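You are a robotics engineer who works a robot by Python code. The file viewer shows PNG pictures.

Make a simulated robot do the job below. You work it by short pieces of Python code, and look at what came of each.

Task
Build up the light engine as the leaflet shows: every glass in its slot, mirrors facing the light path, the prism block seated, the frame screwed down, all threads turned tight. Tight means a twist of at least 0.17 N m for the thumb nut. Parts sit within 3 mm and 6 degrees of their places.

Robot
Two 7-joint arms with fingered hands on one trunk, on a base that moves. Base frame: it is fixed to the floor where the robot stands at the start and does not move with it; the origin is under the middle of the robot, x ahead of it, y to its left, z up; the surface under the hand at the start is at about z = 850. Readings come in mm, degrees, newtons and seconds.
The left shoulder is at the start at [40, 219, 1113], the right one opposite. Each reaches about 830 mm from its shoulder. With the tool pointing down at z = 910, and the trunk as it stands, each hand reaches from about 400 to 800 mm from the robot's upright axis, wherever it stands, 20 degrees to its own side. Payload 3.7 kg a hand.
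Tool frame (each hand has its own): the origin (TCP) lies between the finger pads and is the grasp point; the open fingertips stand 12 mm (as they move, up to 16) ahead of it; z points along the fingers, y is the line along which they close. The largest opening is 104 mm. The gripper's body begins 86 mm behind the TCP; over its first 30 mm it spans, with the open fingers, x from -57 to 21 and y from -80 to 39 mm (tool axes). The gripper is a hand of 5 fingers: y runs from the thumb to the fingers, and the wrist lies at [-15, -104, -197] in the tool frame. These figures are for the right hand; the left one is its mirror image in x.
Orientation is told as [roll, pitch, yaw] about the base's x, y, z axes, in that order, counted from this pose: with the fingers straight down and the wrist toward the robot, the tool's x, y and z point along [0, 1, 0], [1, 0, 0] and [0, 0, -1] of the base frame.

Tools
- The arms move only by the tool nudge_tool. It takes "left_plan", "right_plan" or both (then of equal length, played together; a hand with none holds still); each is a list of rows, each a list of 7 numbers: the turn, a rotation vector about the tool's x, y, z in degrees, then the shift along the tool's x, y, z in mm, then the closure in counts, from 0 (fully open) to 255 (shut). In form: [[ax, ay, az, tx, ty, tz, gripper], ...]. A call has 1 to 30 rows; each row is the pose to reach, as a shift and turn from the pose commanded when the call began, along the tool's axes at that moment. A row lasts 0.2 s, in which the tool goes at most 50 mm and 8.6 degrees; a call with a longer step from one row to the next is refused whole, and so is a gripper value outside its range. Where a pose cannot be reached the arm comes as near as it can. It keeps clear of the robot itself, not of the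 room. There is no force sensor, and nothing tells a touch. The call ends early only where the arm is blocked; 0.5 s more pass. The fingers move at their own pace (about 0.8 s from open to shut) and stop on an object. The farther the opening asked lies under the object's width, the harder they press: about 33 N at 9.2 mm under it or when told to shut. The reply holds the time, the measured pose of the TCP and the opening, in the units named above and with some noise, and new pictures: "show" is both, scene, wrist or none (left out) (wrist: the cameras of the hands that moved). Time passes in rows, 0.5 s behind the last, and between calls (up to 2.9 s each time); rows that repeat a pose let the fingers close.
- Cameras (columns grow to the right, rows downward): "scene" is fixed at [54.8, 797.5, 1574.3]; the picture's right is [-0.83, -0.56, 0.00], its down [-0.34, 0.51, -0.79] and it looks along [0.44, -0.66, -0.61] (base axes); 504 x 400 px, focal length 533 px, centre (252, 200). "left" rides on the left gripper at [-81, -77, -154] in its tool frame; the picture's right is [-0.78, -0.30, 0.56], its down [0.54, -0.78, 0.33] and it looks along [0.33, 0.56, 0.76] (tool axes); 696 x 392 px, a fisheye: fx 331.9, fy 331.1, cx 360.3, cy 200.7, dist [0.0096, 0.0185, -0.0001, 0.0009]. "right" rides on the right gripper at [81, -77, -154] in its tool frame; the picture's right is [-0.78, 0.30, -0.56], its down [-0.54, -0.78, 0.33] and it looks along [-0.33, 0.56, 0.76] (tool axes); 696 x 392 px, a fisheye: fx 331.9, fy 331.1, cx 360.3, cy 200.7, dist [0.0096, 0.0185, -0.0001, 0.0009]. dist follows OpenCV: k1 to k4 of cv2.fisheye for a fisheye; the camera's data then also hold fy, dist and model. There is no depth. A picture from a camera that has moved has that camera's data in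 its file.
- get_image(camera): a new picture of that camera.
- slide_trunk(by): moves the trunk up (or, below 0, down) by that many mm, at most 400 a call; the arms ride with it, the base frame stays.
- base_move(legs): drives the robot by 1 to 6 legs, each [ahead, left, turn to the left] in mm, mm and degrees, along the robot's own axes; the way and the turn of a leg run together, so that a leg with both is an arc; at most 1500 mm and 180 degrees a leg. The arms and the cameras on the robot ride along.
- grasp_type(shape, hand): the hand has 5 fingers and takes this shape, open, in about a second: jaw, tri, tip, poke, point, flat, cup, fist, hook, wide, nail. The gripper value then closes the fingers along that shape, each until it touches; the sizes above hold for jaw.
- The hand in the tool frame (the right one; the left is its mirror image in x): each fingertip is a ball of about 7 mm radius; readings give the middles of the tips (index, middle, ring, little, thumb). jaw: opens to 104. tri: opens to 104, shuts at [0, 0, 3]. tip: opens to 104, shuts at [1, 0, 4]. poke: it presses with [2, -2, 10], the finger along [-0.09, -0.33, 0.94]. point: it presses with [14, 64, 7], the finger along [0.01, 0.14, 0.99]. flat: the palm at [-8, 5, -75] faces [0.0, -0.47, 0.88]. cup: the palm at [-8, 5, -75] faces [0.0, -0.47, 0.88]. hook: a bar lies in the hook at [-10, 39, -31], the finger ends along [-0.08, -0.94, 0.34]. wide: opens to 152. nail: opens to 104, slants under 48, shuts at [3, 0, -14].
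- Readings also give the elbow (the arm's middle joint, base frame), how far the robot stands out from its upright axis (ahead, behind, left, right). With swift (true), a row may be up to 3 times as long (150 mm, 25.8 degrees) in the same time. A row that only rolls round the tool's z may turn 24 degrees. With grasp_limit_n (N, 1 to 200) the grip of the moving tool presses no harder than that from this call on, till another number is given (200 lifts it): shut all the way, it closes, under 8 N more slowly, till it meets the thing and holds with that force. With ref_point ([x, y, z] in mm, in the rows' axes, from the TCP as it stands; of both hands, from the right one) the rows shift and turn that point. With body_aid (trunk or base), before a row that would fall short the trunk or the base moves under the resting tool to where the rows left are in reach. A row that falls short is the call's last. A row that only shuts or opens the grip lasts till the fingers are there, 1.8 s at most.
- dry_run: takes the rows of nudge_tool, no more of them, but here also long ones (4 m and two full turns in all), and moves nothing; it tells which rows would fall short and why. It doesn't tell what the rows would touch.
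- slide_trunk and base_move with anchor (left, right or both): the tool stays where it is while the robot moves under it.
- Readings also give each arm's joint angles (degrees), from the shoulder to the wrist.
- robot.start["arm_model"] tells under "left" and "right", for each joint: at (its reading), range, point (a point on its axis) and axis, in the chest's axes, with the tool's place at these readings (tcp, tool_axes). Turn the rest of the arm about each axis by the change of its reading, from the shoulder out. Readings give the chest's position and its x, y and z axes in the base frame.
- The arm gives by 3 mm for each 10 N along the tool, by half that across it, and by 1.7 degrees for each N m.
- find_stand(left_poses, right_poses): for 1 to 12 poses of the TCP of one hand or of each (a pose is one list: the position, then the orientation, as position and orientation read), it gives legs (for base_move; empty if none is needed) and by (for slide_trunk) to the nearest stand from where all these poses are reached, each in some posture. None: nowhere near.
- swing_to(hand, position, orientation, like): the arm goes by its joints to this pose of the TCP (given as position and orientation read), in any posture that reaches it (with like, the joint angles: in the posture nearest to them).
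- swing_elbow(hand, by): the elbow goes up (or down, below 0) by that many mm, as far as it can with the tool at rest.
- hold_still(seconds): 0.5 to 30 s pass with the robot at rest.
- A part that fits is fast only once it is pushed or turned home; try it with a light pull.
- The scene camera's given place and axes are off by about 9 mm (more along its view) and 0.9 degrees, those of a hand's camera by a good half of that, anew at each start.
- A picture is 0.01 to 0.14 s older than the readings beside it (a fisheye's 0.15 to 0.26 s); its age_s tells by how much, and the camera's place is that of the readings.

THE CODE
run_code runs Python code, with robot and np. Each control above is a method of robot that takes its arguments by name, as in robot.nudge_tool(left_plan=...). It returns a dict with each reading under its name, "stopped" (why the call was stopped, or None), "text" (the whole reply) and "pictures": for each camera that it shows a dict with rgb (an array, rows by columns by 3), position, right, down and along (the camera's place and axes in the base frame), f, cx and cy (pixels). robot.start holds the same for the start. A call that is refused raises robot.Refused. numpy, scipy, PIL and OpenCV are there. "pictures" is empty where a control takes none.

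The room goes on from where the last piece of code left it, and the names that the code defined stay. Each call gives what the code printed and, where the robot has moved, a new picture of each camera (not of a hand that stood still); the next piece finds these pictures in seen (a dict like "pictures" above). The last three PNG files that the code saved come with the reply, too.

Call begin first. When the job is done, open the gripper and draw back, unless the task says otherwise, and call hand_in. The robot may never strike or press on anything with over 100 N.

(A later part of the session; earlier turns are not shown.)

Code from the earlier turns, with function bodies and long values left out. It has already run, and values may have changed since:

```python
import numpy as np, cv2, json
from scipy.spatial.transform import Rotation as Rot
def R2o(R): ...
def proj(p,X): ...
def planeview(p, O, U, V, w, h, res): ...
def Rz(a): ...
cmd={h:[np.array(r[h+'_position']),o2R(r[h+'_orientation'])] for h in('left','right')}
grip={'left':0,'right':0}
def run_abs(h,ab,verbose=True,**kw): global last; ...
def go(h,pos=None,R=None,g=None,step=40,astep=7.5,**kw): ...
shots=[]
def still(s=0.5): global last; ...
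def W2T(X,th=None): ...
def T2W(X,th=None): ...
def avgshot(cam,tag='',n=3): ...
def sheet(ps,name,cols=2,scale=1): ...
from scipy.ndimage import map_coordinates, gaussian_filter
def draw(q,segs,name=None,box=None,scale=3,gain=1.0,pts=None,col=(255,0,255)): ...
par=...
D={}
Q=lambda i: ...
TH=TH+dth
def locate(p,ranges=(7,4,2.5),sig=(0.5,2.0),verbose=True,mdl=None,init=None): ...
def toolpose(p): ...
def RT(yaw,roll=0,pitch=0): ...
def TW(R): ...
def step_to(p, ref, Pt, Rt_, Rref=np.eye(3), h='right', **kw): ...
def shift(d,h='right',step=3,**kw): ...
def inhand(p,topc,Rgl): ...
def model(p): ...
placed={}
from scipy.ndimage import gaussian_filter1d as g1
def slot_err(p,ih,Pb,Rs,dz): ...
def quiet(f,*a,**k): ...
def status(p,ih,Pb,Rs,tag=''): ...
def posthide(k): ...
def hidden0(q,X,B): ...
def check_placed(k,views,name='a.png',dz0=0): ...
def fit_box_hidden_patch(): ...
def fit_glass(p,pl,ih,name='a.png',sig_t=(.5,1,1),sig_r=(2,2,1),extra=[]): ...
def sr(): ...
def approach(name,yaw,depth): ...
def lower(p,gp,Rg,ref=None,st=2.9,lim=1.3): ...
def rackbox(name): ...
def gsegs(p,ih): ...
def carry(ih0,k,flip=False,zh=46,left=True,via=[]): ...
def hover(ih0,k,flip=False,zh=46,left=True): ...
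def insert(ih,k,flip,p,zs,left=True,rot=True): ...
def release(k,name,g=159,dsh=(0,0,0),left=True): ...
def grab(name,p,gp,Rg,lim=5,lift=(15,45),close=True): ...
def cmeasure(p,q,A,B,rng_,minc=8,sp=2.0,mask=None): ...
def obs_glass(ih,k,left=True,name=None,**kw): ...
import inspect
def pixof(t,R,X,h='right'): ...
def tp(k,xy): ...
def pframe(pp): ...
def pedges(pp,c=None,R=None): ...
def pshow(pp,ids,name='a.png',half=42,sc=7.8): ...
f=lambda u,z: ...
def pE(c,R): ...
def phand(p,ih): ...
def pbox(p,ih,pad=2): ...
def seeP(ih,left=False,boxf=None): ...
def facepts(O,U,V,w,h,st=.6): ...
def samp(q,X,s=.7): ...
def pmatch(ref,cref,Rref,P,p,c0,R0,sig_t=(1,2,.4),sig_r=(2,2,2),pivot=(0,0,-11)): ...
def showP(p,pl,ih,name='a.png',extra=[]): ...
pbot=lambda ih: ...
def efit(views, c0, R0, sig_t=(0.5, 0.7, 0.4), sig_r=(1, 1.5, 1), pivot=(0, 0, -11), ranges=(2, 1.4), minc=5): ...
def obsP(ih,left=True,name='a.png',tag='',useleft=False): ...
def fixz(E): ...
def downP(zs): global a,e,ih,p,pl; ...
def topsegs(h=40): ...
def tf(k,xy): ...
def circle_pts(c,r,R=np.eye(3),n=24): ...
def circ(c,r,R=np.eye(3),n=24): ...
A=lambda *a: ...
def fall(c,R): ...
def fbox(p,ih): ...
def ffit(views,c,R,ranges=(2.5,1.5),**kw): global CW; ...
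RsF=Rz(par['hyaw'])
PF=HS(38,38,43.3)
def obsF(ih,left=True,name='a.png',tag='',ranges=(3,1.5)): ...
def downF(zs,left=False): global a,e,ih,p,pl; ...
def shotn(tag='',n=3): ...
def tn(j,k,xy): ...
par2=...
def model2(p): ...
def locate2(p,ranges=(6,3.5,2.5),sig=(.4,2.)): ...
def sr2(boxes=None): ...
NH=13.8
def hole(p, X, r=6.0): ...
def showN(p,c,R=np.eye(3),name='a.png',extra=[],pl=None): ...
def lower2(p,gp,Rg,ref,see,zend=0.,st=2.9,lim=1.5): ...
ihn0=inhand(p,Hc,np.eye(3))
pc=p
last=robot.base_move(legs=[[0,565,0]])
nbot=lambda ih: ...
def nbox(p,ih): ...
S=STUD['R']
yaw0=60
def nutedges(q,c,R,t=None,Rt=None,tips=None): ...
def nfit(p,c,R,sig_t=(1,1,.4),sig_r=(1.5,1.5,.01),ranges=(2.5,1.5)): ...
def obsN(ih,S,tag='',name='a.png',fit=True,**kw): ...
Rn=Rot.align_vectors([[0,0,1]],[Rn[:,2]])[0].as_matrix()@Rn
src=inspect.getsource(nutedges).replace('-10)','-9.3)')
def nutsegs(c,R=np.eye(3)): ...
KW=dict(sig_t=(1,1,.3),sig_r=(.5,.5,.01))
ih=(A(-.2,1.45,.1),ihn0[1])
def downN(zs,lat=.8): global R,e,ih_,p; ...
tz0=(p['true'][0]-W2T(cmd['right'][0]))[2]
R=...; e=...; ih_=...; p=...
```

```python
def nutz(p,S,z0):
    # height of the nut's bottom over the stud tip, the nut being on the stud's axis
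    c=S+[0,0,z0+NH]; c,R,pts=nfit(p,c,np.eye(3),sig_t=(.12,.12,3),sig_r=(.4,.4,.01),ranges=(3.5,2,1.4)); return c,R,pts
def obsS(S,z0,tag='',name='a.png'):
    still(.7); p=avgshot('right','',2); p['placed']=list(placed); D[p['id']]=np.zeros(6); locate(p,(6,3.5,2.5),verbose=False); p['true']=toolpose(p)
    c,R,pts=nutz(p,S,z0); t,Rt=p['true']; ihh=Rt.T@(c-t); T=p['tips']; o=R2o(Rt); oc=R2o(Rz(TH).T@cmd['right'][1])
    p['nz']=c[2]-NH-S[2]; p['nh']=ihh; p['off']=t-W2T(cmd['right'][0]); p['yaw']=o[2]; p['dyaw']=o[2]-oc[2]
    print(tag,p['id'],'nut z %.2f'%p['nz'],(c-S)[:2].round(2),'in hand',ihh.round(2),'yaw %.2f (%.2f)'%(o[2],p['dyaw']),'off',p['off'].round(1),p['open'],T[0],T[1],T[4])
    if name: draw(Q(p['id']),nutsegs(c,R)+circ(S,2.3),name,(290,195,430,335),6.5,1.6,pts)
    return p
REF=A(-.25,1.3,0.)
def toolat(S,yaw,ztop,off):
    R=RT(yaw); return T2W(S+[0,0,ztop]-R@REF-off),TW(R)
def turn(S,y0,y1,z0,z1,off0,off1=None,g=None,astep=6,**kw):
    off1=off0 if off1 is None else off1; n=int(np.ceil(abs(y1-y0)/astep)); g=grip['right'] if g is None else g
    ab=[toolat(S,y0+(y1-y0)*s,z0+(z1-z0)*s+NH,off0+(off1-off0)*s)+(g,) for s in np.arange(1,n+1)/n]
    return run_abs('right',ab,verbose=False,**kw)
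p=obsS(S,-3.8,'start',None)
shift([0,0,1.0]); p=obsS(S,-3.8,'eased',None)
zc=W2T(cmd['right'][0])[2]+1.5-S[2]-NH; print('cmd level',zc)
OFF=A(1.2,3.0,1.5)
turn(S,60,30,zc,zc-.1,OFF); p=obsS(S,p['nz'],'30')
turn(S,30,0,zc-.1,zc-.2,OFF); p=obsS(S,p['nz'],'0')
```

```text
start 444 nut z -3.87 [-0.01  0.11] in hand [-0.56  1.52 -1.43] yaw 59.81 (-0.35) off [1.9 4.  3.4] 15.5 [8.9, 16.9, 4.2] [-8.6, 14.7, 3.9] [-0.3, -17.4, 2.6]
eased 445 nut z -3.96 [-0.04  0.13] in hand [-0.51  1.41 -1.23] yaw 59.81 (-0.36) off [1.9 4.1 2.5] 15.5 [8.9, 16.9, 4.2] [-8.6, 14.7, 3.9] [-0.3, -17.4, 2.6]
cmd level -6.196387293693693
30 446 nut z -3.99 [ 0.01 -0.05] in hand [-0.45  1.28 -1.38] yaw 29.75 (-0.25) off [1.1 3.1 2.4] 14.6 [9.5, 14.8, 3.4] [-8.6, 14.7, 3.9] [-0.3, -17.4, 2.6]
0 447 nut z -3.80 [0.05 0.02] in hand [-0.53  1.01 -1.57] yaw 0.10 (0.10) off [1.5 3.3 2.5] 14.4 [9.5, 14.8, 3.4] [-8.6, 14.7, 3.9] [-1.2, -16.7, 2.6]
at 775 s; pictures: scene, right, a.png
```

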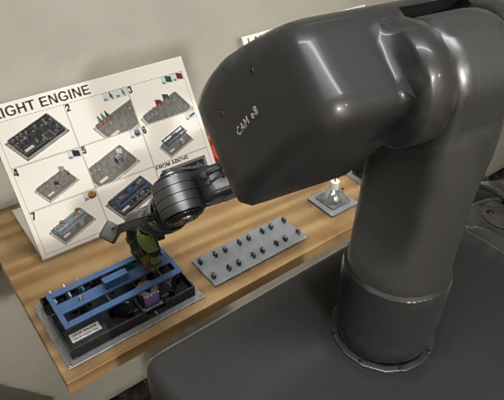

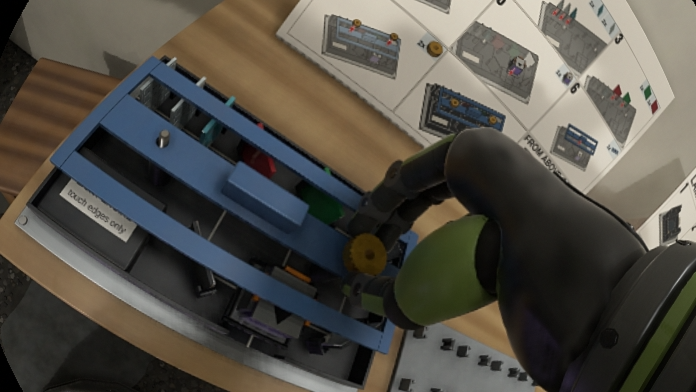

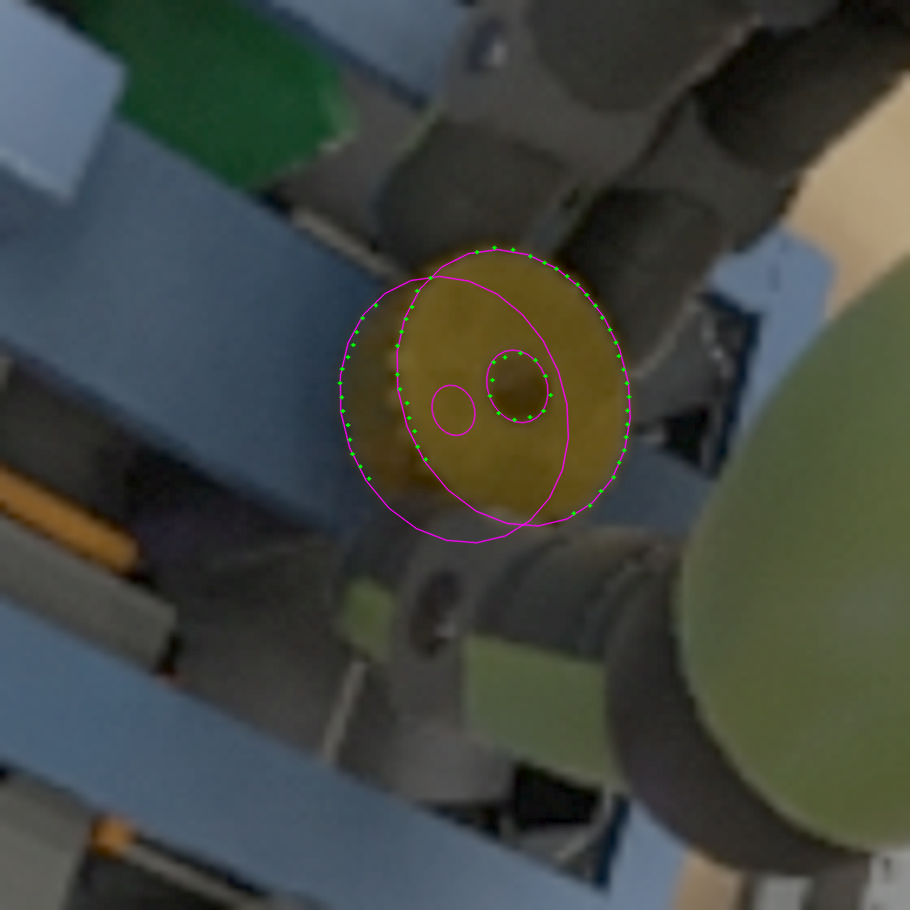

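```python
turn(S,0,-35,zc-.2,zc-.3,OFF); p=obsS(S,p['nz'],'-35',None)
turn(S,-35,-70,zc-.3,zc-.4,OFF); p=obsS(S,p['nz'],'-70'); print(last['right_joint angles'])
for k in range(3):
    shift([0,0,1.4]); p=obsS(S,p['nz'],'pull','b.png')
```

```text
-35 448 nut z -3.89 [0.03 0.02] in hand [-0.57  1.72 -1.67] yaw -35.29 (-0.29) off [1.1 3.5 2.4] 17.6 [9.0, 14.6, 4.8] [-9.1, 16.0, 3.7] [0.1, -17.0, 3.1]
-70 449 nut z -3.12 [-0.01 -0.  ] in hand [ 2.94  2.81 -3.13] yaw -70.11 (-0.11) off [-2.3  3.3  1.8] 18.0 [9.0, 14.6, 4.8] [-8.4, 15.1, 3.4] [0.1, -17.0, 3.1]
[79.2, 4.2, -93.2, 68.9, 54.8, -109.2, 133.3]
pull 450 nut z -2.67 [ 0.01 -0.  ] in hand [ 2.78  2.89 -3.26] yaw -70.15 (-0.15) off [-2.1  3.4  0.7] 18.0 [9.0, 14.6, 4.8] [-8.4, 15.1, 3.4] [0.1, -17.0, 3.1]
pull 451 nut z -3.57 [-0.05  0.02] in hand [ 2.66  4.18 -1.32] yaw -70.11 (-0.11) off [-2.5  4.7  0.3] 16.7 [9.2, 16.1, 3.6] [-8.4, 15.1, 3.4] [1.1, -16.8, 3.0]
pull 452 nut z -4.48 [ 0. -0.] in hand [ 2.61  4.37 -0.28] yaw -70.16 (-0.16) off [-2.5  4.9 -0.9] 16.0 [9.2, 16.1, 3.6] [-8.4, 15.1, 3.4] [0.3, -16.8, 2.9]
at 783 s; pictures: scene, right, a.png, b.png
```

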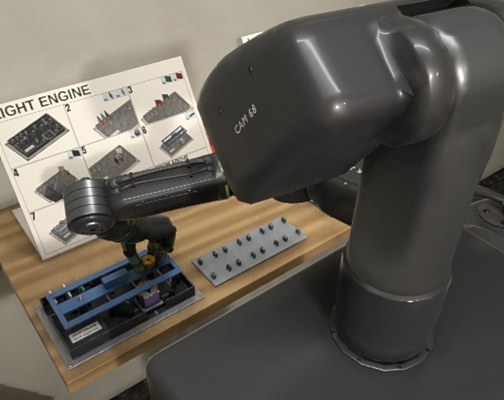

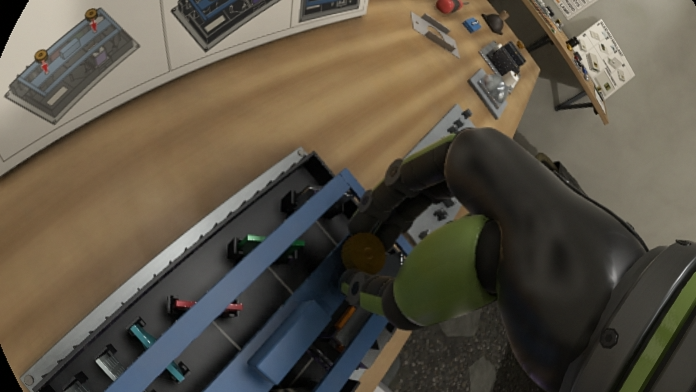

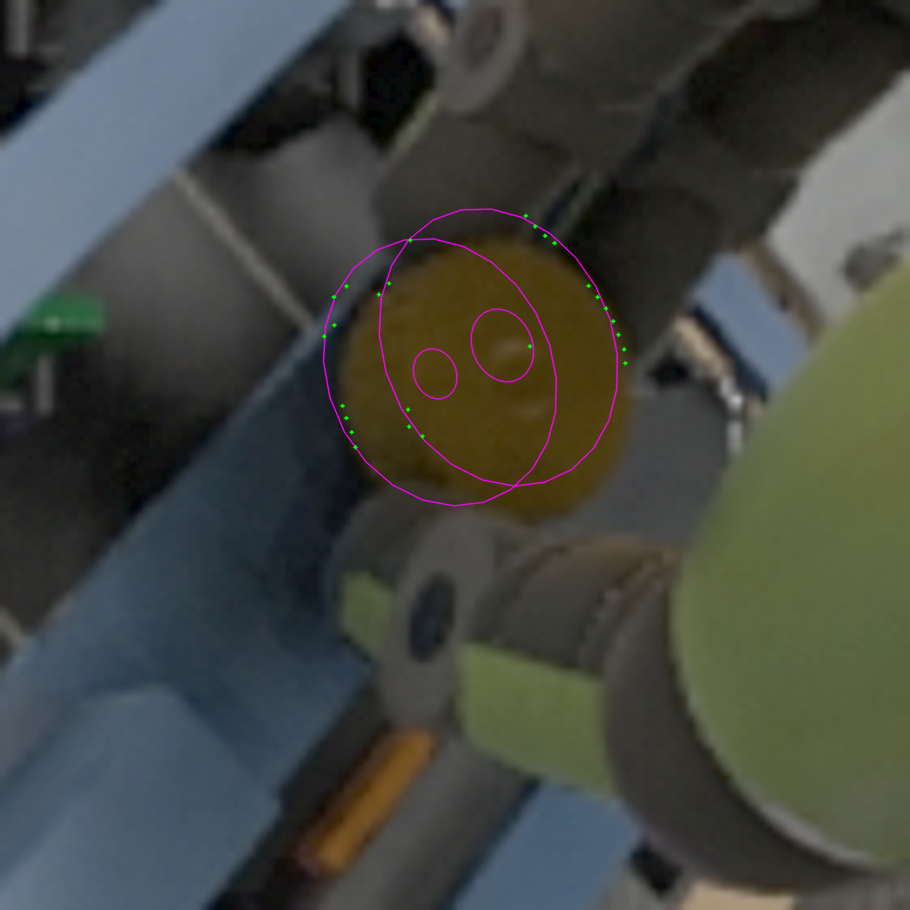

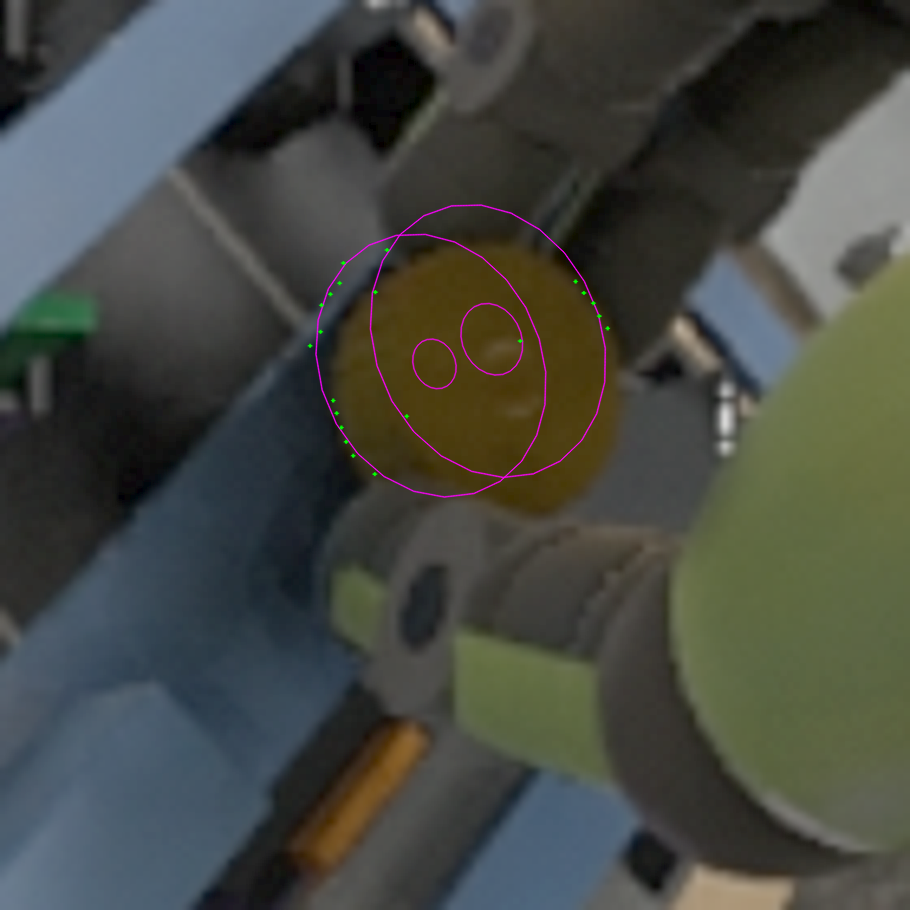

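```python
shift([0,0,-2.6]); p=obsS(S,-4,'neutral',None); print(D[p['id']].round(2))
q=Q(p['id']); draw(q,fall(PF,RsF)+[s[:2] for s in model(par)],'a.png',(0,0,560,392),3.2,1.4,np.vstack([o[3] for o in p['obs']]));
print([(i,D[i].round(1).tolist()) for i in range(444,453)])
```

```text
neutral 453 nut z -3.61 [-0.14  0.01] in hand [-0.09  1.87 -1.38] yaw -70.28 (-0.28) off [0.7 3.5 1.5] 16.0 [9.2, 16.1, 3.6] [-8.4, 15.1, 3.4] [0.3, -16.8, 2.9]
[-0.04  0.06 -0.18  1.05  0.91  1.12]
[(444, [-0.1, -0.1, -0.2, 1.0, 0.5, -0.3]), (445, [-0.1, -0.1, -0.2, 1.0, 0.4, -0.3]), (446, [0.0, -0.1, -0.0, 0.2, 1.2, -0.7]), (447, [0.0, -0.1, -0.2, -0.0, -0.3, 0.5]), (448, [-0.0, 0.0, -0.1, 0.5, 1.1, 0.2]), (449, [-0.1, -1.0, -0.2, -4.5, 0.6, 0.3]), (450, [-0.1, -1.0, -0.2, -4.5, 0.5, 0.3]), (451, [-0.1, -0.9, -0.1, -4.6, 2.4, 1.5]), (452, [-0.1, -0.9, -0.1, -4.8, 2.5, 1.5])]
at 784 s; pictures: scene, a.png
```

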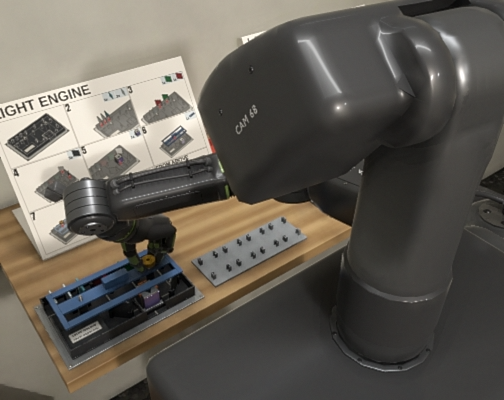

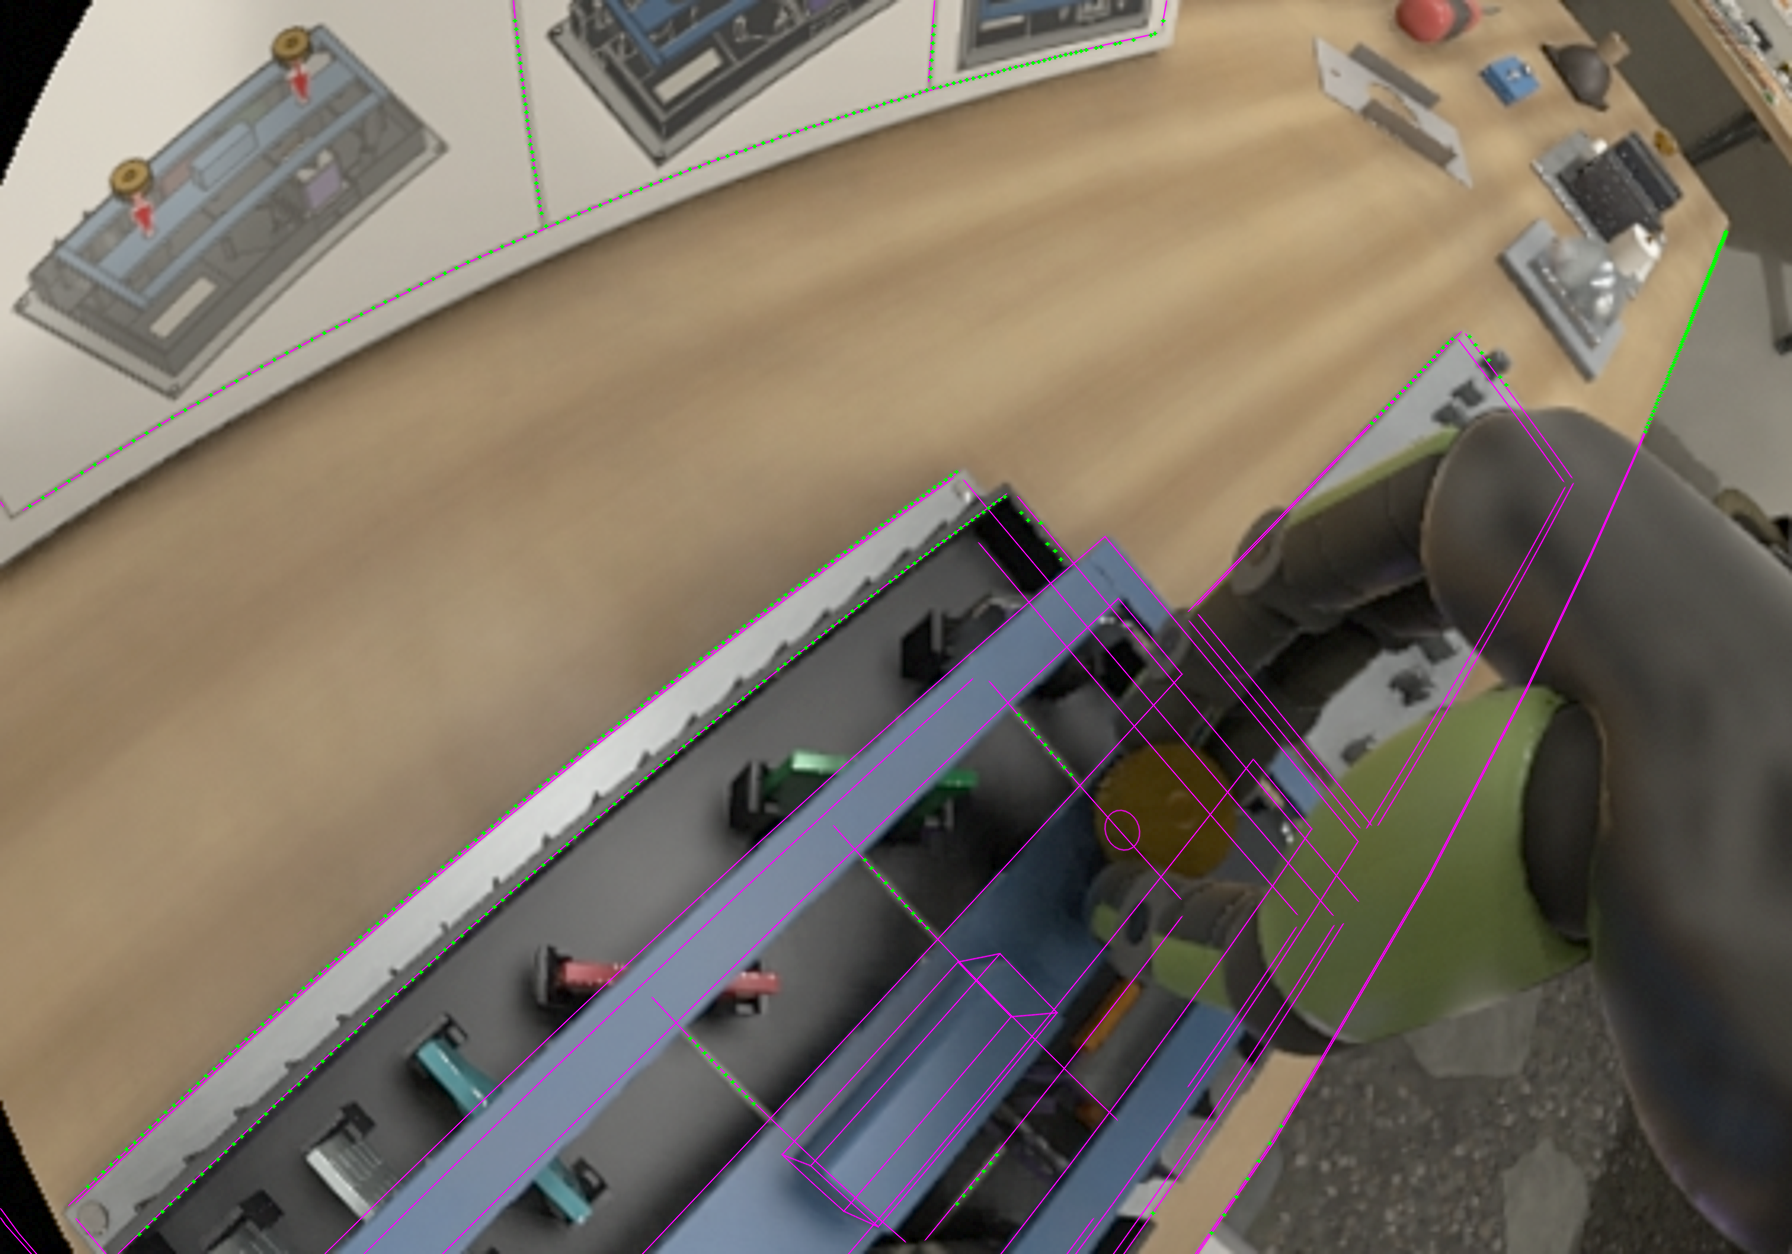

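```python
_model=model
def model(p):
    M=_model(p); out=[]
    for s in M:
        if abs(s[0][2]-p['zw'])<1e-6 and len(s)>3 and 'vis' in s[3] and s[3]['vis'][0]<-.9: s=(s[0],s[1],s[2],dict(s[3],vis=[-1,0,-.3]))
        out.append(s)
    return out
for i in(449,450,451,452):
    pp_=shots[i]; D[i]=np.zeros(6); locate(pp_,(6,3.5,2.5),verbose=False); pp_['true']=toolpose(pp_); c,_,_=nutz(pp_,S,-4); print(i,D[i].round(1),'nut z',round(c[2]-NH-S[2],2),'hand z',round(pp_['true'][0][2]-NH-S[2],2))
GO=186; LOG=[]
def cycle(S,nz,ya,yb,yfrom,feed,lim=7.5,offa=None,offb=None,obs_mid=False):
    offa=OFF if offa is None else offa; offb=OFF if offb is None else offb
    go('right',g=GO,verbose=False); still(.5)
    turn(S,yfrom,ya,nz+.8,nz+.5,offb,offa,astep=8); p=obsS(S,nz,' open',None); nz=p['nz']; a_=p
    d=(S+[0,0,nz+NH+.3]-p['true'][1]@REF)-p['true'][0]
    if np.abs(d).max()>.6: shift(d)
    go('right',g=255,grasp_limit_n=lim,verbose=False)
    turn(S,ya,yb,nz+.1,nz+.1-feed,offa,offb); p=obsS(S,nz-feed,' turned'); LOG.append((a_['nz'],p['nz'])); return p
p=cycle(S,-4.0,60,-60,-70,.3)
p=cycle(S,LOG[-1][0]-.3,60,-60,-60,.3)
```

```text
449 [-0.1 -0.  -0.2  1.2  0.5 -0.2] nut z -3.72 hand z -5.91
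450 [-0.1  0.  -0.2  1.2  0.5 -0.1] nut z -3.64 hand z -5.52
451 [-0.1 -0.  -0.2  0.7  1.   1. ] nut z -3.73 hand z -4.81
452 [-0.1 -0.  -0.2  0.7  1.   1. ] nut z -3.67 hand z -4.62
 open 454 nut z -4.23 [-0.02  0.  ] in hand [-0.54  1.28  0.18] yaw 59.92 (-0.08) off [0.9 3.2 0.9] 26.7 [8.7, 21.0, 4.0] [-9.0, 21.5, 4.5] [0.4, -23.2, 2.5]
 turned 455 nut z -4.06 [-0.1   0.02] in hand [-0.87  1.94  0.11] yaw -60.11 (-0.11) off [1.3 3.9 2. ] 19.1 [9.2, 14.7, 3.4] [-8.4, 16.6, 3.9] [0.1, -16.8, 1.6]
 open 456 nut z -4.57 [-0.03  0.04] in hand [-0.82  2.    0.2 ] yaw 59.96 (-0.04) off [0.3 2.7 1.2] 28.3 [8.9, 20.5, 3.8] [-7.9, 21.0, 4.3] [-1.3, -21.9, 3.3]
 turned 457 nut z -4.46 [-0.07 -0.  ] in hand [-0.76  2.16  1.01] yaw -60.27 (-0.27) off [1.2 4.  2.8] 17.2 [8.9, 14.8, 3.2] [-9.7, 16.4, 3.5] [-0.2, -17.1, 2.8]
at 809 s; pictures: scene, right, a.png
```

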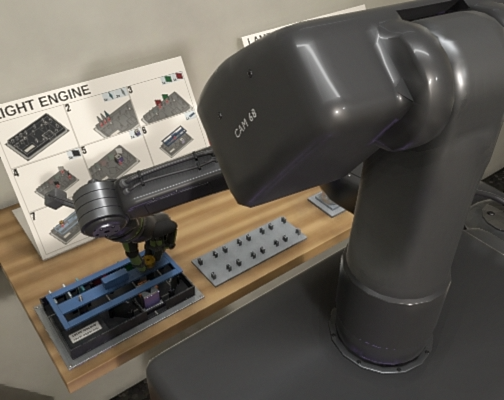

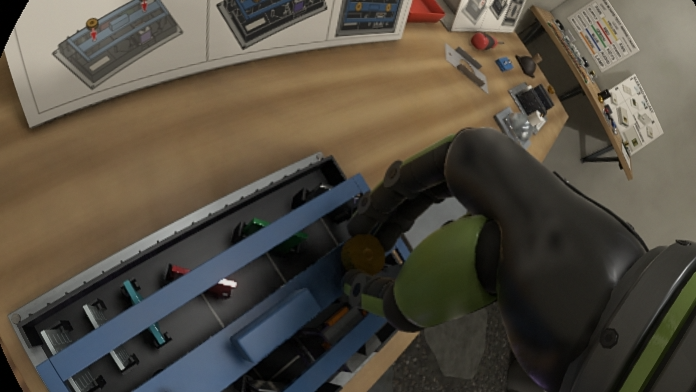

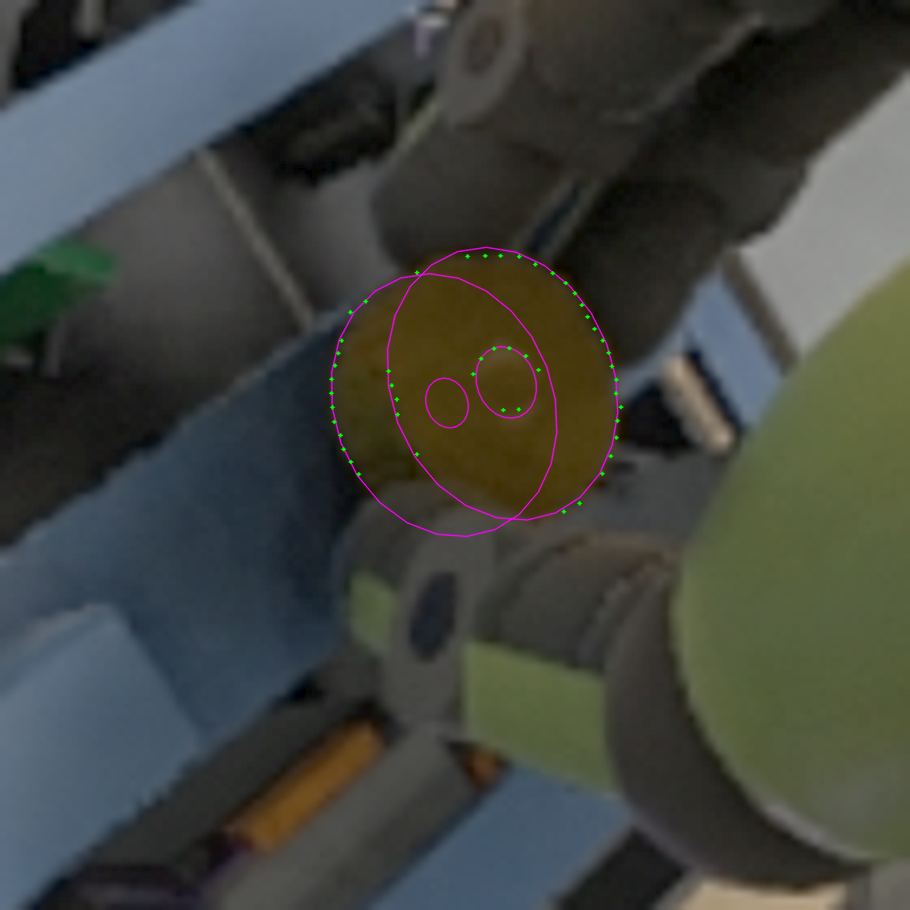

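```python
OA=A(.7,3.0,1.1); OB=A(1.2,3.8,2.2)
for k in range(6):
    p=cycle(S,LOG[-1][0]-.34,60,-60,-60,.34,offa=OA,offb=OB)
    if last['stopped'] or np.abs(p['nh']-[-.5,1.7,.3]).max()>2.5: print('CHECK'); break
```

```text
open 458 nut z -4.89 [-0.03  0.05] in hand [0.31 1.33 0.07] yaw 59.86 (-0.14) off [1.1 2.7 0.7] 29.4 [9.0, 20.8, 4.0] [-9.6, 20.9, 4.0] [-0.1, -22.7, 3.4]
 turned 459 nut z -4.64 [-0.16  0.01] in hand [-0.28  1.55  0.42] yaw -60.06 (-0.06) off [0.9 4.  3.1] 17.2 [8.4, 16.4, 4.2] [-8.6, 15.1, 4.1] [0.1, -16.8, 3.1]
 open 460 nut z -5.31 [-0.03  0.04] in hand [-0.87  1.19  1.12] yaw 59.79 (-0.21) off [0.2 3.5 1.6] 29.1 [9.0, 21.7, 4.4] [-9.2, 21.7, 3.8] [-0.8, -22.2, 3.8]
 turned 461 nut z -5.14 [-0.19 -0.  ] in hand [0.25 1.81 0.33] yaw -60.13 (-0.13) off [0.3 4.  2.9] 19.5 [9.8, 15.6, 3.7] [-9.6, 15.1, 3.0] [0.8, -17.3, 2.5]
 open 462 nut z -5.50 [-0.03  0.06] in hand [-0.68  0.36 -0.04] yaw 60.09 (0.09) off [0.8 4.1 0.7] 28.7 [9.2, 21.5, 3.9] [-8.8, 20.8, 3.9] [-0.2, -22.3, 3.0]
 turned 463 nut z -5.44 [-0.12 -0.  ] in hand [0.18 2.08 1.  ] yaw -60.22 (-0.22) off [0.3 4.3 3.5] 17.4 [10.4, 16.0, 3.9] [-8.9, 16.6, 3.2] [1.4, -16.1, 3.5]
 open 464 nut z -5.90 [-0.01  0.04] in hand [-0.07  0.95  1.42] yaw 59.84 (-0.16) off [1.  3.2 2. ] 27.2 [8.9, 20.8, 4.9] [-8.9, 20.8, 4.4] [-0.6, -21.7, 3.1]
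 turned 465 nut z -5.77 [-0.12  0.03] in hand [-0.47  1.41  0.44] yaw -59.93 (0.07) off [1.2 4.  3. ] 16.5 [8.8, 14.6, 3.4] [-8.5, 14.4, 3.5] [-0.3, -17.5, 2.6]
 open 466 nut z -6.19 [-0.01  0.02] in hand [-0.21  1.17  1.05] yaw 59.84 (-0.16) off [0.8 3.1 1.7] 28.4 [7.8, 21.1, 4.0] [-8.4, 20.7, 4.6] [-0.1, -22.2, 3.0]
 turned 467 nut z -6.09 [-0.15  0.02] in hand [-0.15  1.27 -0.04] yaw -60.07 (-0.07) off [1.  3.7 2.5] 18.0 [8.1, 16.3, 4.2] [-8.5, 14.6, 4.0] [0.1, -16.5, 3.7]
 open 468 nut z -6.39 [-0.01  0.04] in hand [-0.35  0.8   0.41] yaw 59.78 (-0.22) off [0.9 3.5 1.1] 26.8 [8.9, 20.8, 3.8] [-7.7, 21.9, 3.9] [0.6, -21.8, 2.9]
 turned 469 nut z -6.47 [-0.13  0.02] in hand [-0.56  1.75  0.52] yaw -59.93 (0.07) off [1.1 4.4 2.9] 17.4 [9.3, 15.7, 3.8] [-9.6, 14.9, 4.0] [-0.1, -17.1, 2.9]
at 888 s; pictures: scene, a.png
```

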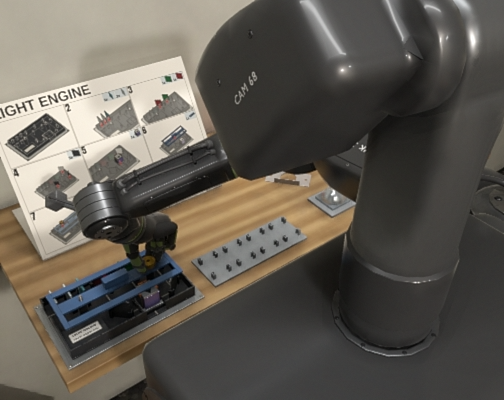

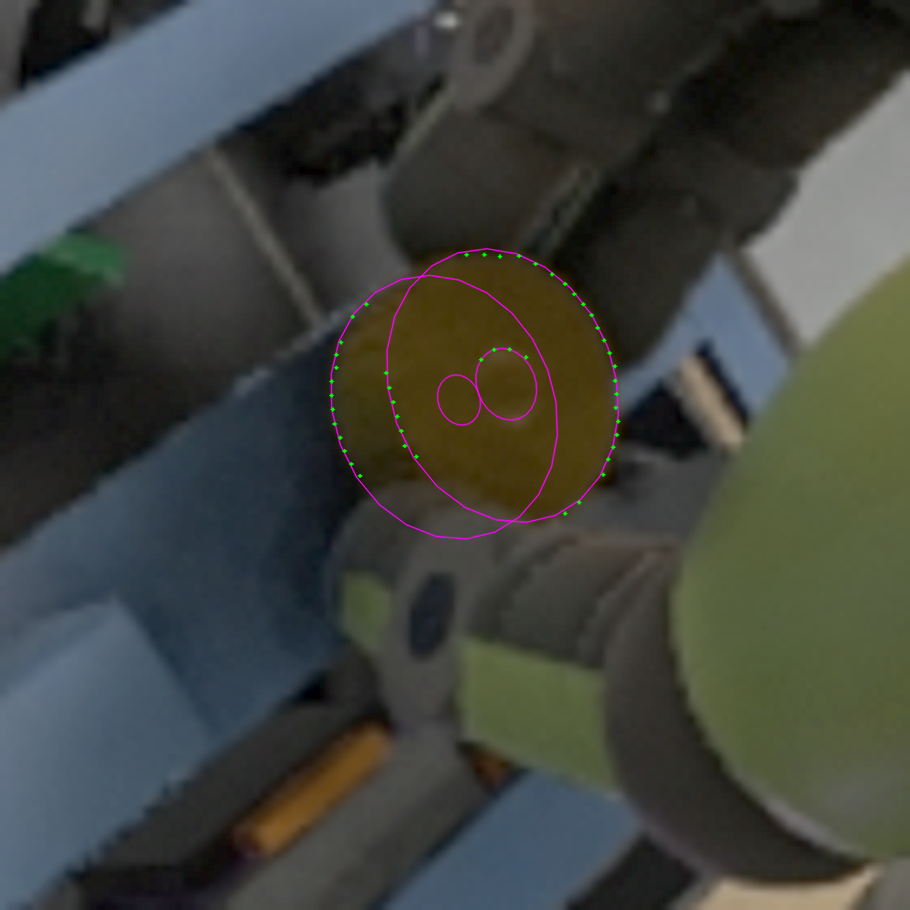

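```python
OB=A(.9,3.9,2.9); OA=A(.8,3.2,1.2); print(last['chest position'],last['robot x, y, heading'],last['right_joint angles'])
for k in range(5):
    p=cycle(S,LOG[-1][0]-.34,60,-60,-60,.34,offa=OA,offb=OB)
    if last['stopped'] or np.abs(p['nh']-[-.5,1.7,.3]).max()>2.5: print('CHECK'); break
print(last['chest position'],last['robot x, y, heading'],last['right_joint angles'])
```

```text
[84.4, 571.8, 1234.7] [79.8, 570.6, -17.8] [85.7, 5.6, -106.9, 74.3, 62.3, -97.1, 132.4]
 open 470 nut z -6.75 [-0.01  0.11] in hand [0.64 2.01 0.1 ] yaw 59.72 (-0.28) off [1.2 2.2 0.8] 26.9 [8.6, 20.4, 4.1] [-8.9, 21.7, 3.5] [-0.9, -22.6, 3.6]
 turned 471 nut z -6.65 [-0.22  0.02] in hand [-1.07  0.89 -0.24] yaw -60.18 (-0.18) off [1.6 4.  3. ] 16.4 [8.6, 13.4, 5.6] [-9.1, 14.6, 3.5] [0.5, -18.2, 3.0]
 open 472 nut z -7.13 [-0.04  0.1 ] in hand [-0.66  1.18  0.12] yaw 59.97 (-0.03) off [0.5 3.6 0.8] 28.1 [9.1, 21.9, 4.6] [-9.2, 21.1, 4.0] [0.4, -22.1, 2.7]
 turned 473 nut z -7.15 [-0.15  0.02] in hand [-0.74  1.4   0.  ] yaw -60.48 (-0.48) off [1.1 4.2 3.1] 17.2 [9.2, 15.4, 3.9] [-9.1, 15.5, 5.1] [0.5, -16.9, 3.2]
 open 474 nut z -7.46 [-0.03  0.09] in hand [0.22 1.32 1.36] yaw 59.75 (-0.25) off [1.2 3.1 2.1] 27.8 [9.8, 20.7, 3.8] [-8.4, 21.1, 3.6] [0.2, -21.9, 3.2]
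 turned 475 nut z -7.47 [-0.13  0.  ] in hand [-0.51  1.48 -0.13] yaw -60.08 (-0.08) off [0.9 4.2 3. ] 19.9 [8.7, 15.1, 3.7] [-8.7, 16.5, 3.7] [-0.4, -16.9, 2.2]
 open 476 nut z -7.72 [-0.04  0.11] in hand [-0.62  1.72  0.32] yaw 59.72 (-0.28) off [0.2 3.1 1.1] 30.0 [9.5, 21.3, 3.7] [-9.1, 20.5, 4.1] [0.4, -21.5, 2.1]
 turned 477 nut z -7.46 [-0.07  0.02] in hand [-2.15  1.17 -0.9 ] yaw -60.14 (-0.14) off [2.6 4.7 2.5] 17.9 [8.3, 14.1, 3.7] [-8.6, 15.0, 4.1] [3.7, -17.1, 3.1]
 open 478 nut z -7.83 [-0.06  0.16] in hand [0.38 1.13 0.35] yaw 59.86 (-0.14) off [1.4 3.2 1.3] 28.9 [9.1, 21.1, 2.9] [-8.5, 21.1, 4.2] [-0.2, -22.7, 3.2]
 turned 479 nut z -7.48 [-0.14  0.03] in hand [-1.7   1.67 -0.8 ] yaw -60.12 (-0.12) off [1.8 5.  2.7] 19.1 [8.1, 14.3, 2.7] [-8.9, 16.2, 2.8] [-0.9, -17.5, 3.1]
[85.7, 572.0, 1222.9] [79.8, 570.6, -17.8] [87.1, 5.9, -107.0, 75.0, 63.7, -97.1, 132.4]
at 951 s; pictures: scene, a.png
```

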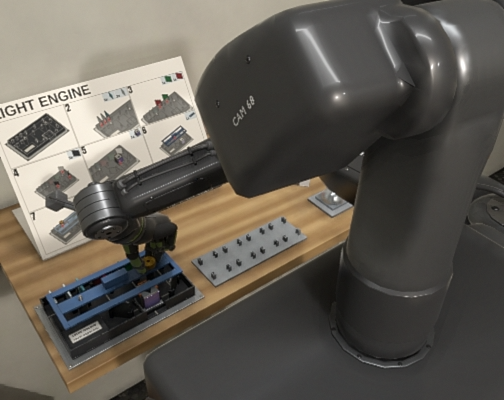

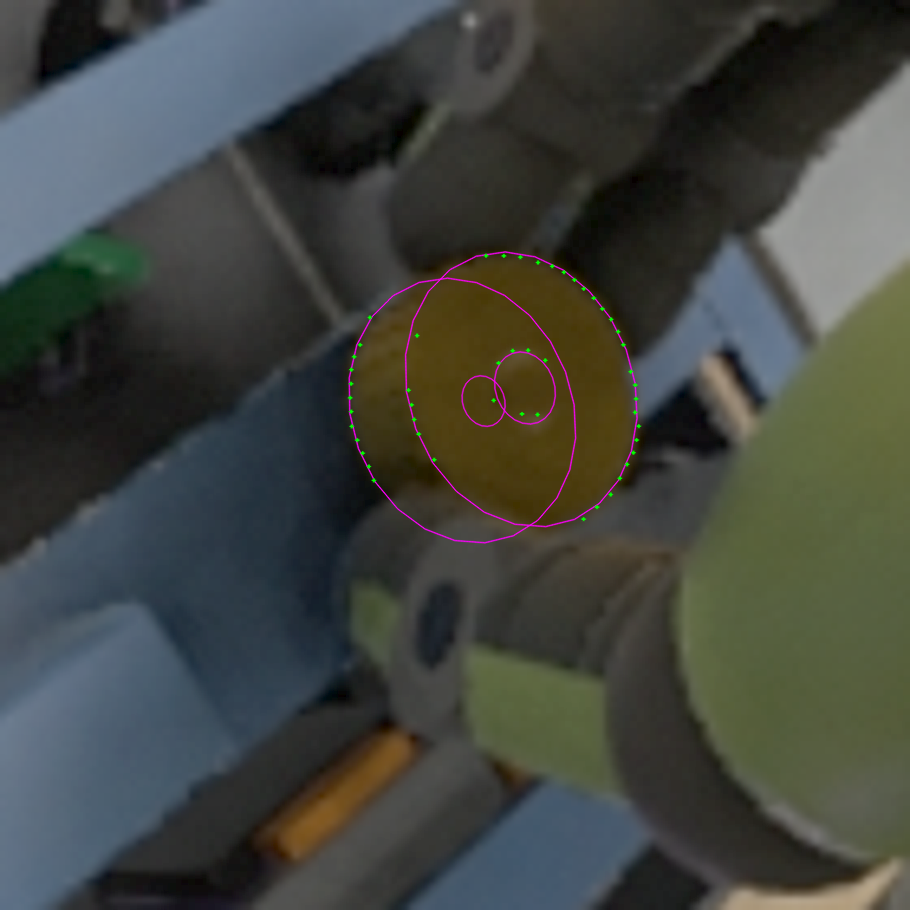

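```python
def posefine(n=4):
    still(.7); p=avgshot('right','',n); p['placed']=list(placed); D[p['id']]=np.zeros(6); locate(p,(6,3.5,2.5,2),verbose=False); p['true']=toolpose(p); return p
def springback(tag=''):
    a=posefine(); go('right',g=GO,verbose=False); still(.6); b=posefine()
    rv=np.degrees(Rot.from_matrix(b['true'][1]@a['true'][1].T).as_rotvec()); print(tag,'spring-back deg',rv.round(3),'mm',(b['true'][0]-a['true'][0]).round(2),'-> twist ~%.2f Nm'%(-rv[2]/1.7),a['tips'][0],a['tips'][1],a['tips'][4]); return a,b
a_,b_=springback('7.5N')
c_=posefine(); print(np.degrees(Rot.from_matrix(c_['true'][1]@b_['true'][1].T).as_rotvec()).round(3))
def nutview(p,S,nz,res=20,dz=0):
    q=Q(p['id']); im=planeview(q,S+A(17,17,nz+NH+dz),[0,-1,0],[-1,0,0],34,34,res); return (255*(im/255.)**(1/1.6)).astype(np.uint8)
sheet([nutview(shots[i],S,z) for i,z in((470,-6.75),(472,-7.13),(474,-7.46),(476,-7.72),(478,-7.8),(b_['id'],-7.8))],'a.png',3,.95)
```

```text
7.5N spring-back deg [ 0.008  0.018 -0.011] mm [-0.34 -0.95  0.01] -> twist ~0.01 Nm [8.1, 14.3, 2.7] [-9.3, 16.6, 3.2] [-0.9, -17.5, 3.1]
[ 0.003  0.025 -0.01 ]
at 955 s; pictures: scene, right, a.png
```

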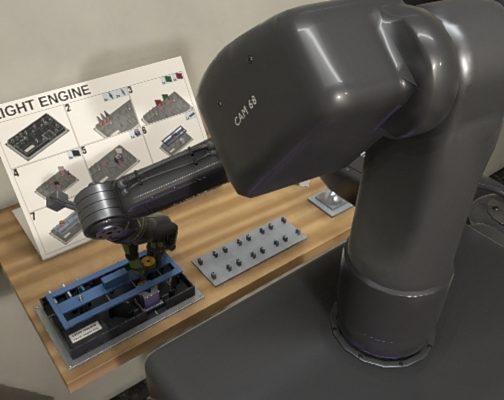

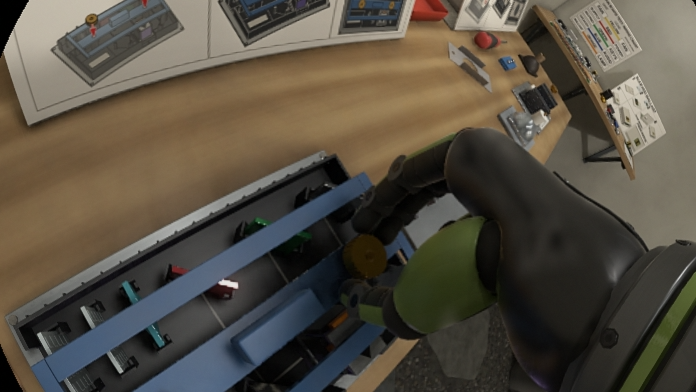

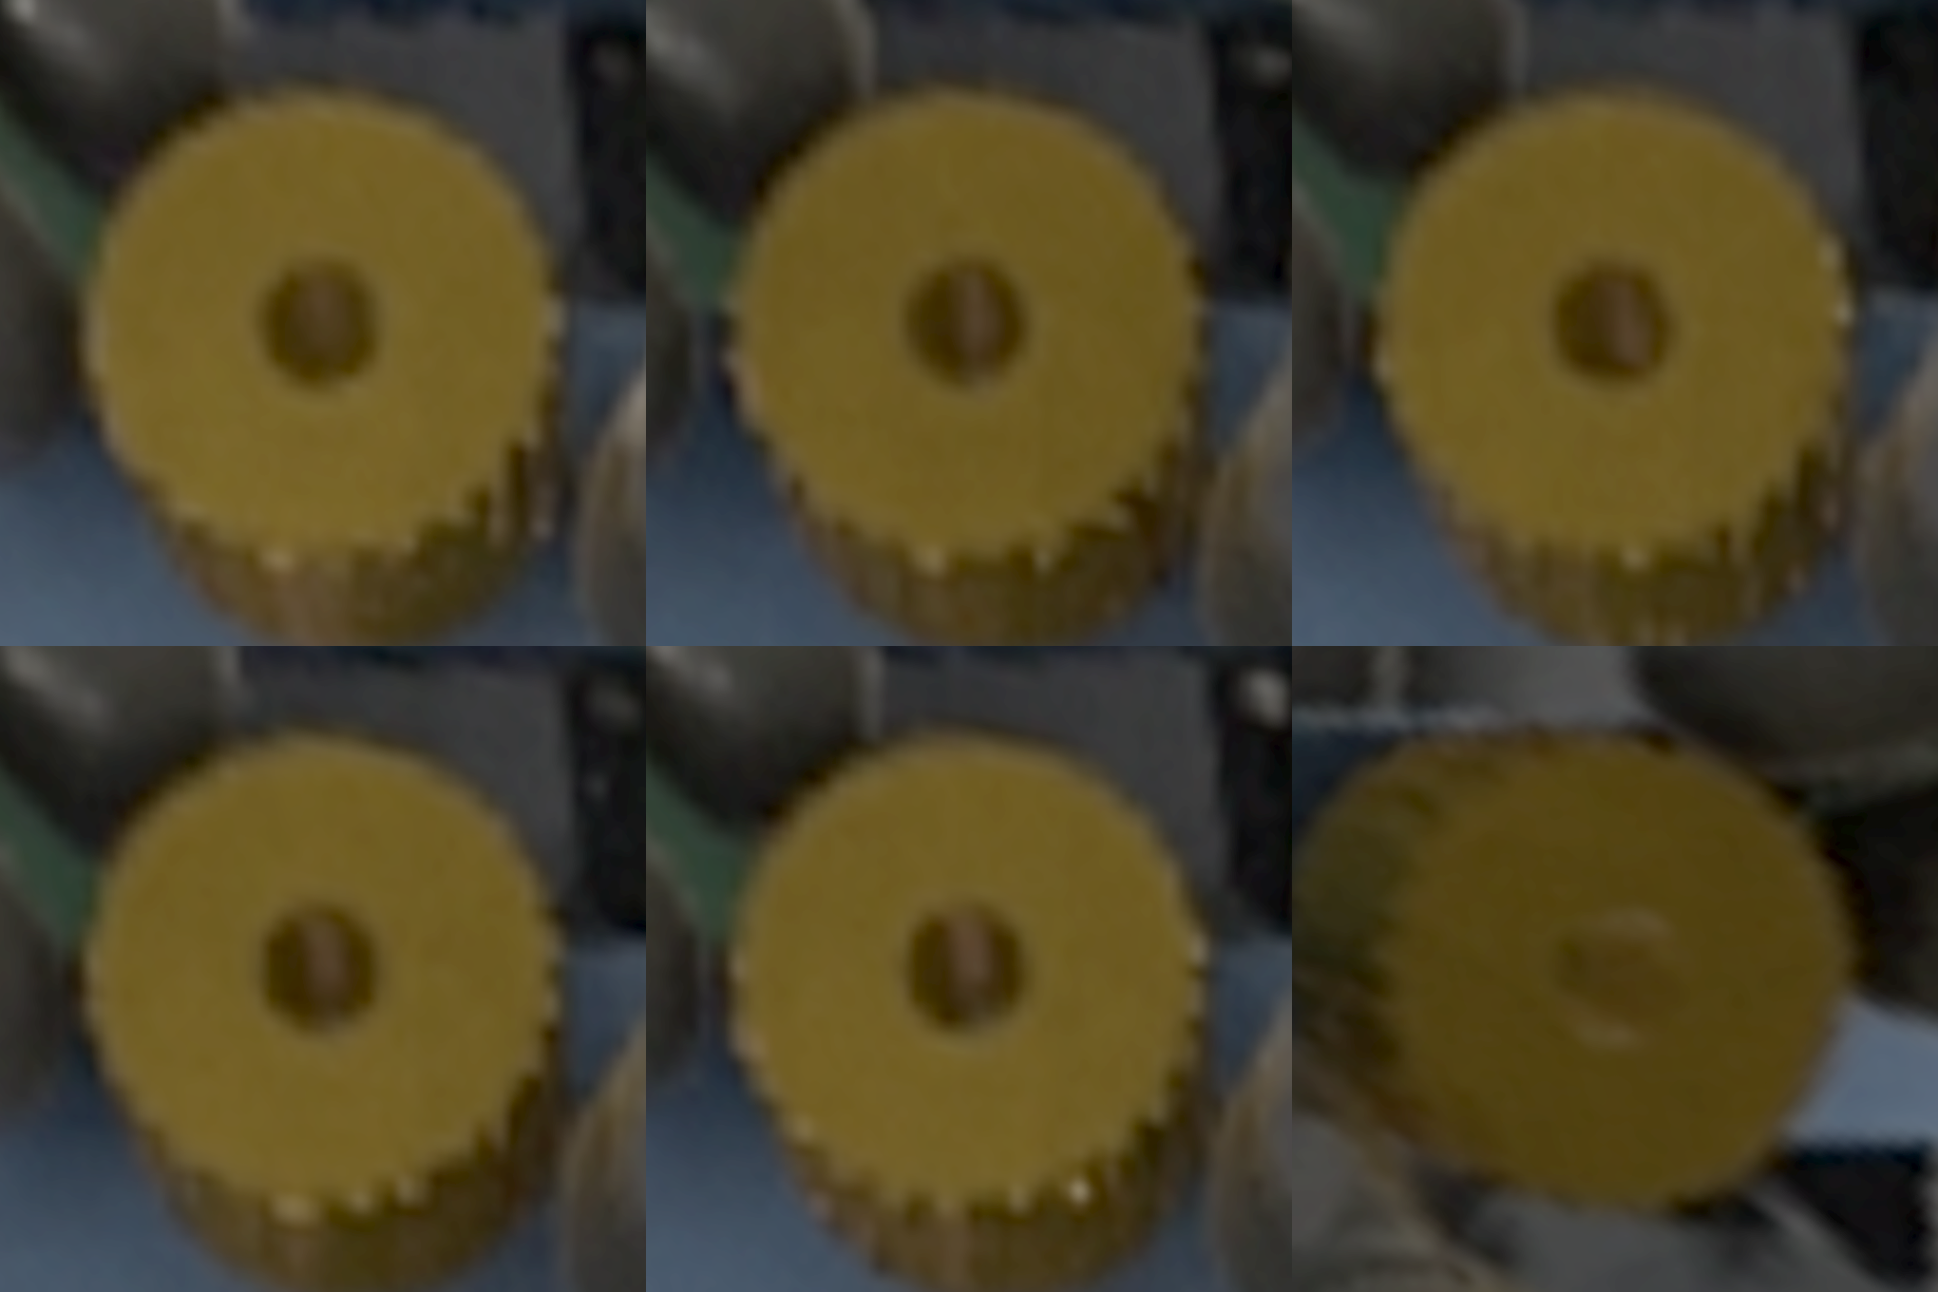

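```python
def unwrap(p,c,zs=np.arange(-8.5,2.6,.25),span=80,r=12.2):
    q=Q(p['id']); d=q['position']-c; an=np.degrees(np.arctan2(d[1],d[0])); th=np.arange(np.round(an)-span,np.round(an)+span,.5)
    rows=[]
    for z in zs[::-1]:
        rr=r-max(z,0); X=c+np.c_[rr*np.cos(np.radians(th)),rr*np.sin(np.radians(th)),np.full(len(th),min(z,0))]; uv=proj(q,X)
        rows.append(map_coordinates(q['rgb'].astype(float)[...,:2].mean(2),[uv[:,1],uv[:,0]],order=3))
    return th,np.array(rows)
def spec(th,I,Ns):
    I=np.log(np.maximum(I,3)); I=I-g1(I,14,axis=1); w=np.hanning(len(th))
    return np.array([(I*w*np.exp(-1j*N*np.radians(th))).mean(1) for N in Ns])
Ns=np.arange(12,41); ims=[]
for i,c in[(418,A(par2['n0u'],par2['n0v'],864.7)),(415,A(par2['n0u'],par2['n0v'],864.7))]+[(i,S+[0,0,shots[i]['nz']+NH]) for i in(470,472,474,476,478)]:
    th,I=unwrap(shots[i],c); F_=np.sqrt((np.abs(spec(th,I,Ns))**2).mean(1)); print(i,Ns[np.argsort(-F_)[:4]],(F_.max()*1e3).round(1))
    ims.append(cv2.resize(np.clip(I/I.mean()*120,0,255).astype(np.uint8),None,fx=4,fy=4,interpolation=cv2.INTER_CUBIC)[...,None].repeat(3,2))
sheet(ims,'a.png',1)
```

```text
418 [23 22 24 25] 17.7
415 [23 24 22 25] 31.6
470 [24 23 25 22] 22.9
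472 [23 24 22 25] 23.4
474 [25 24 26 23] 23.3
476 [24 25 26 23] 18.5
478 [24 23 25 22] 25.8
at 955 s; pictures: a.png
```

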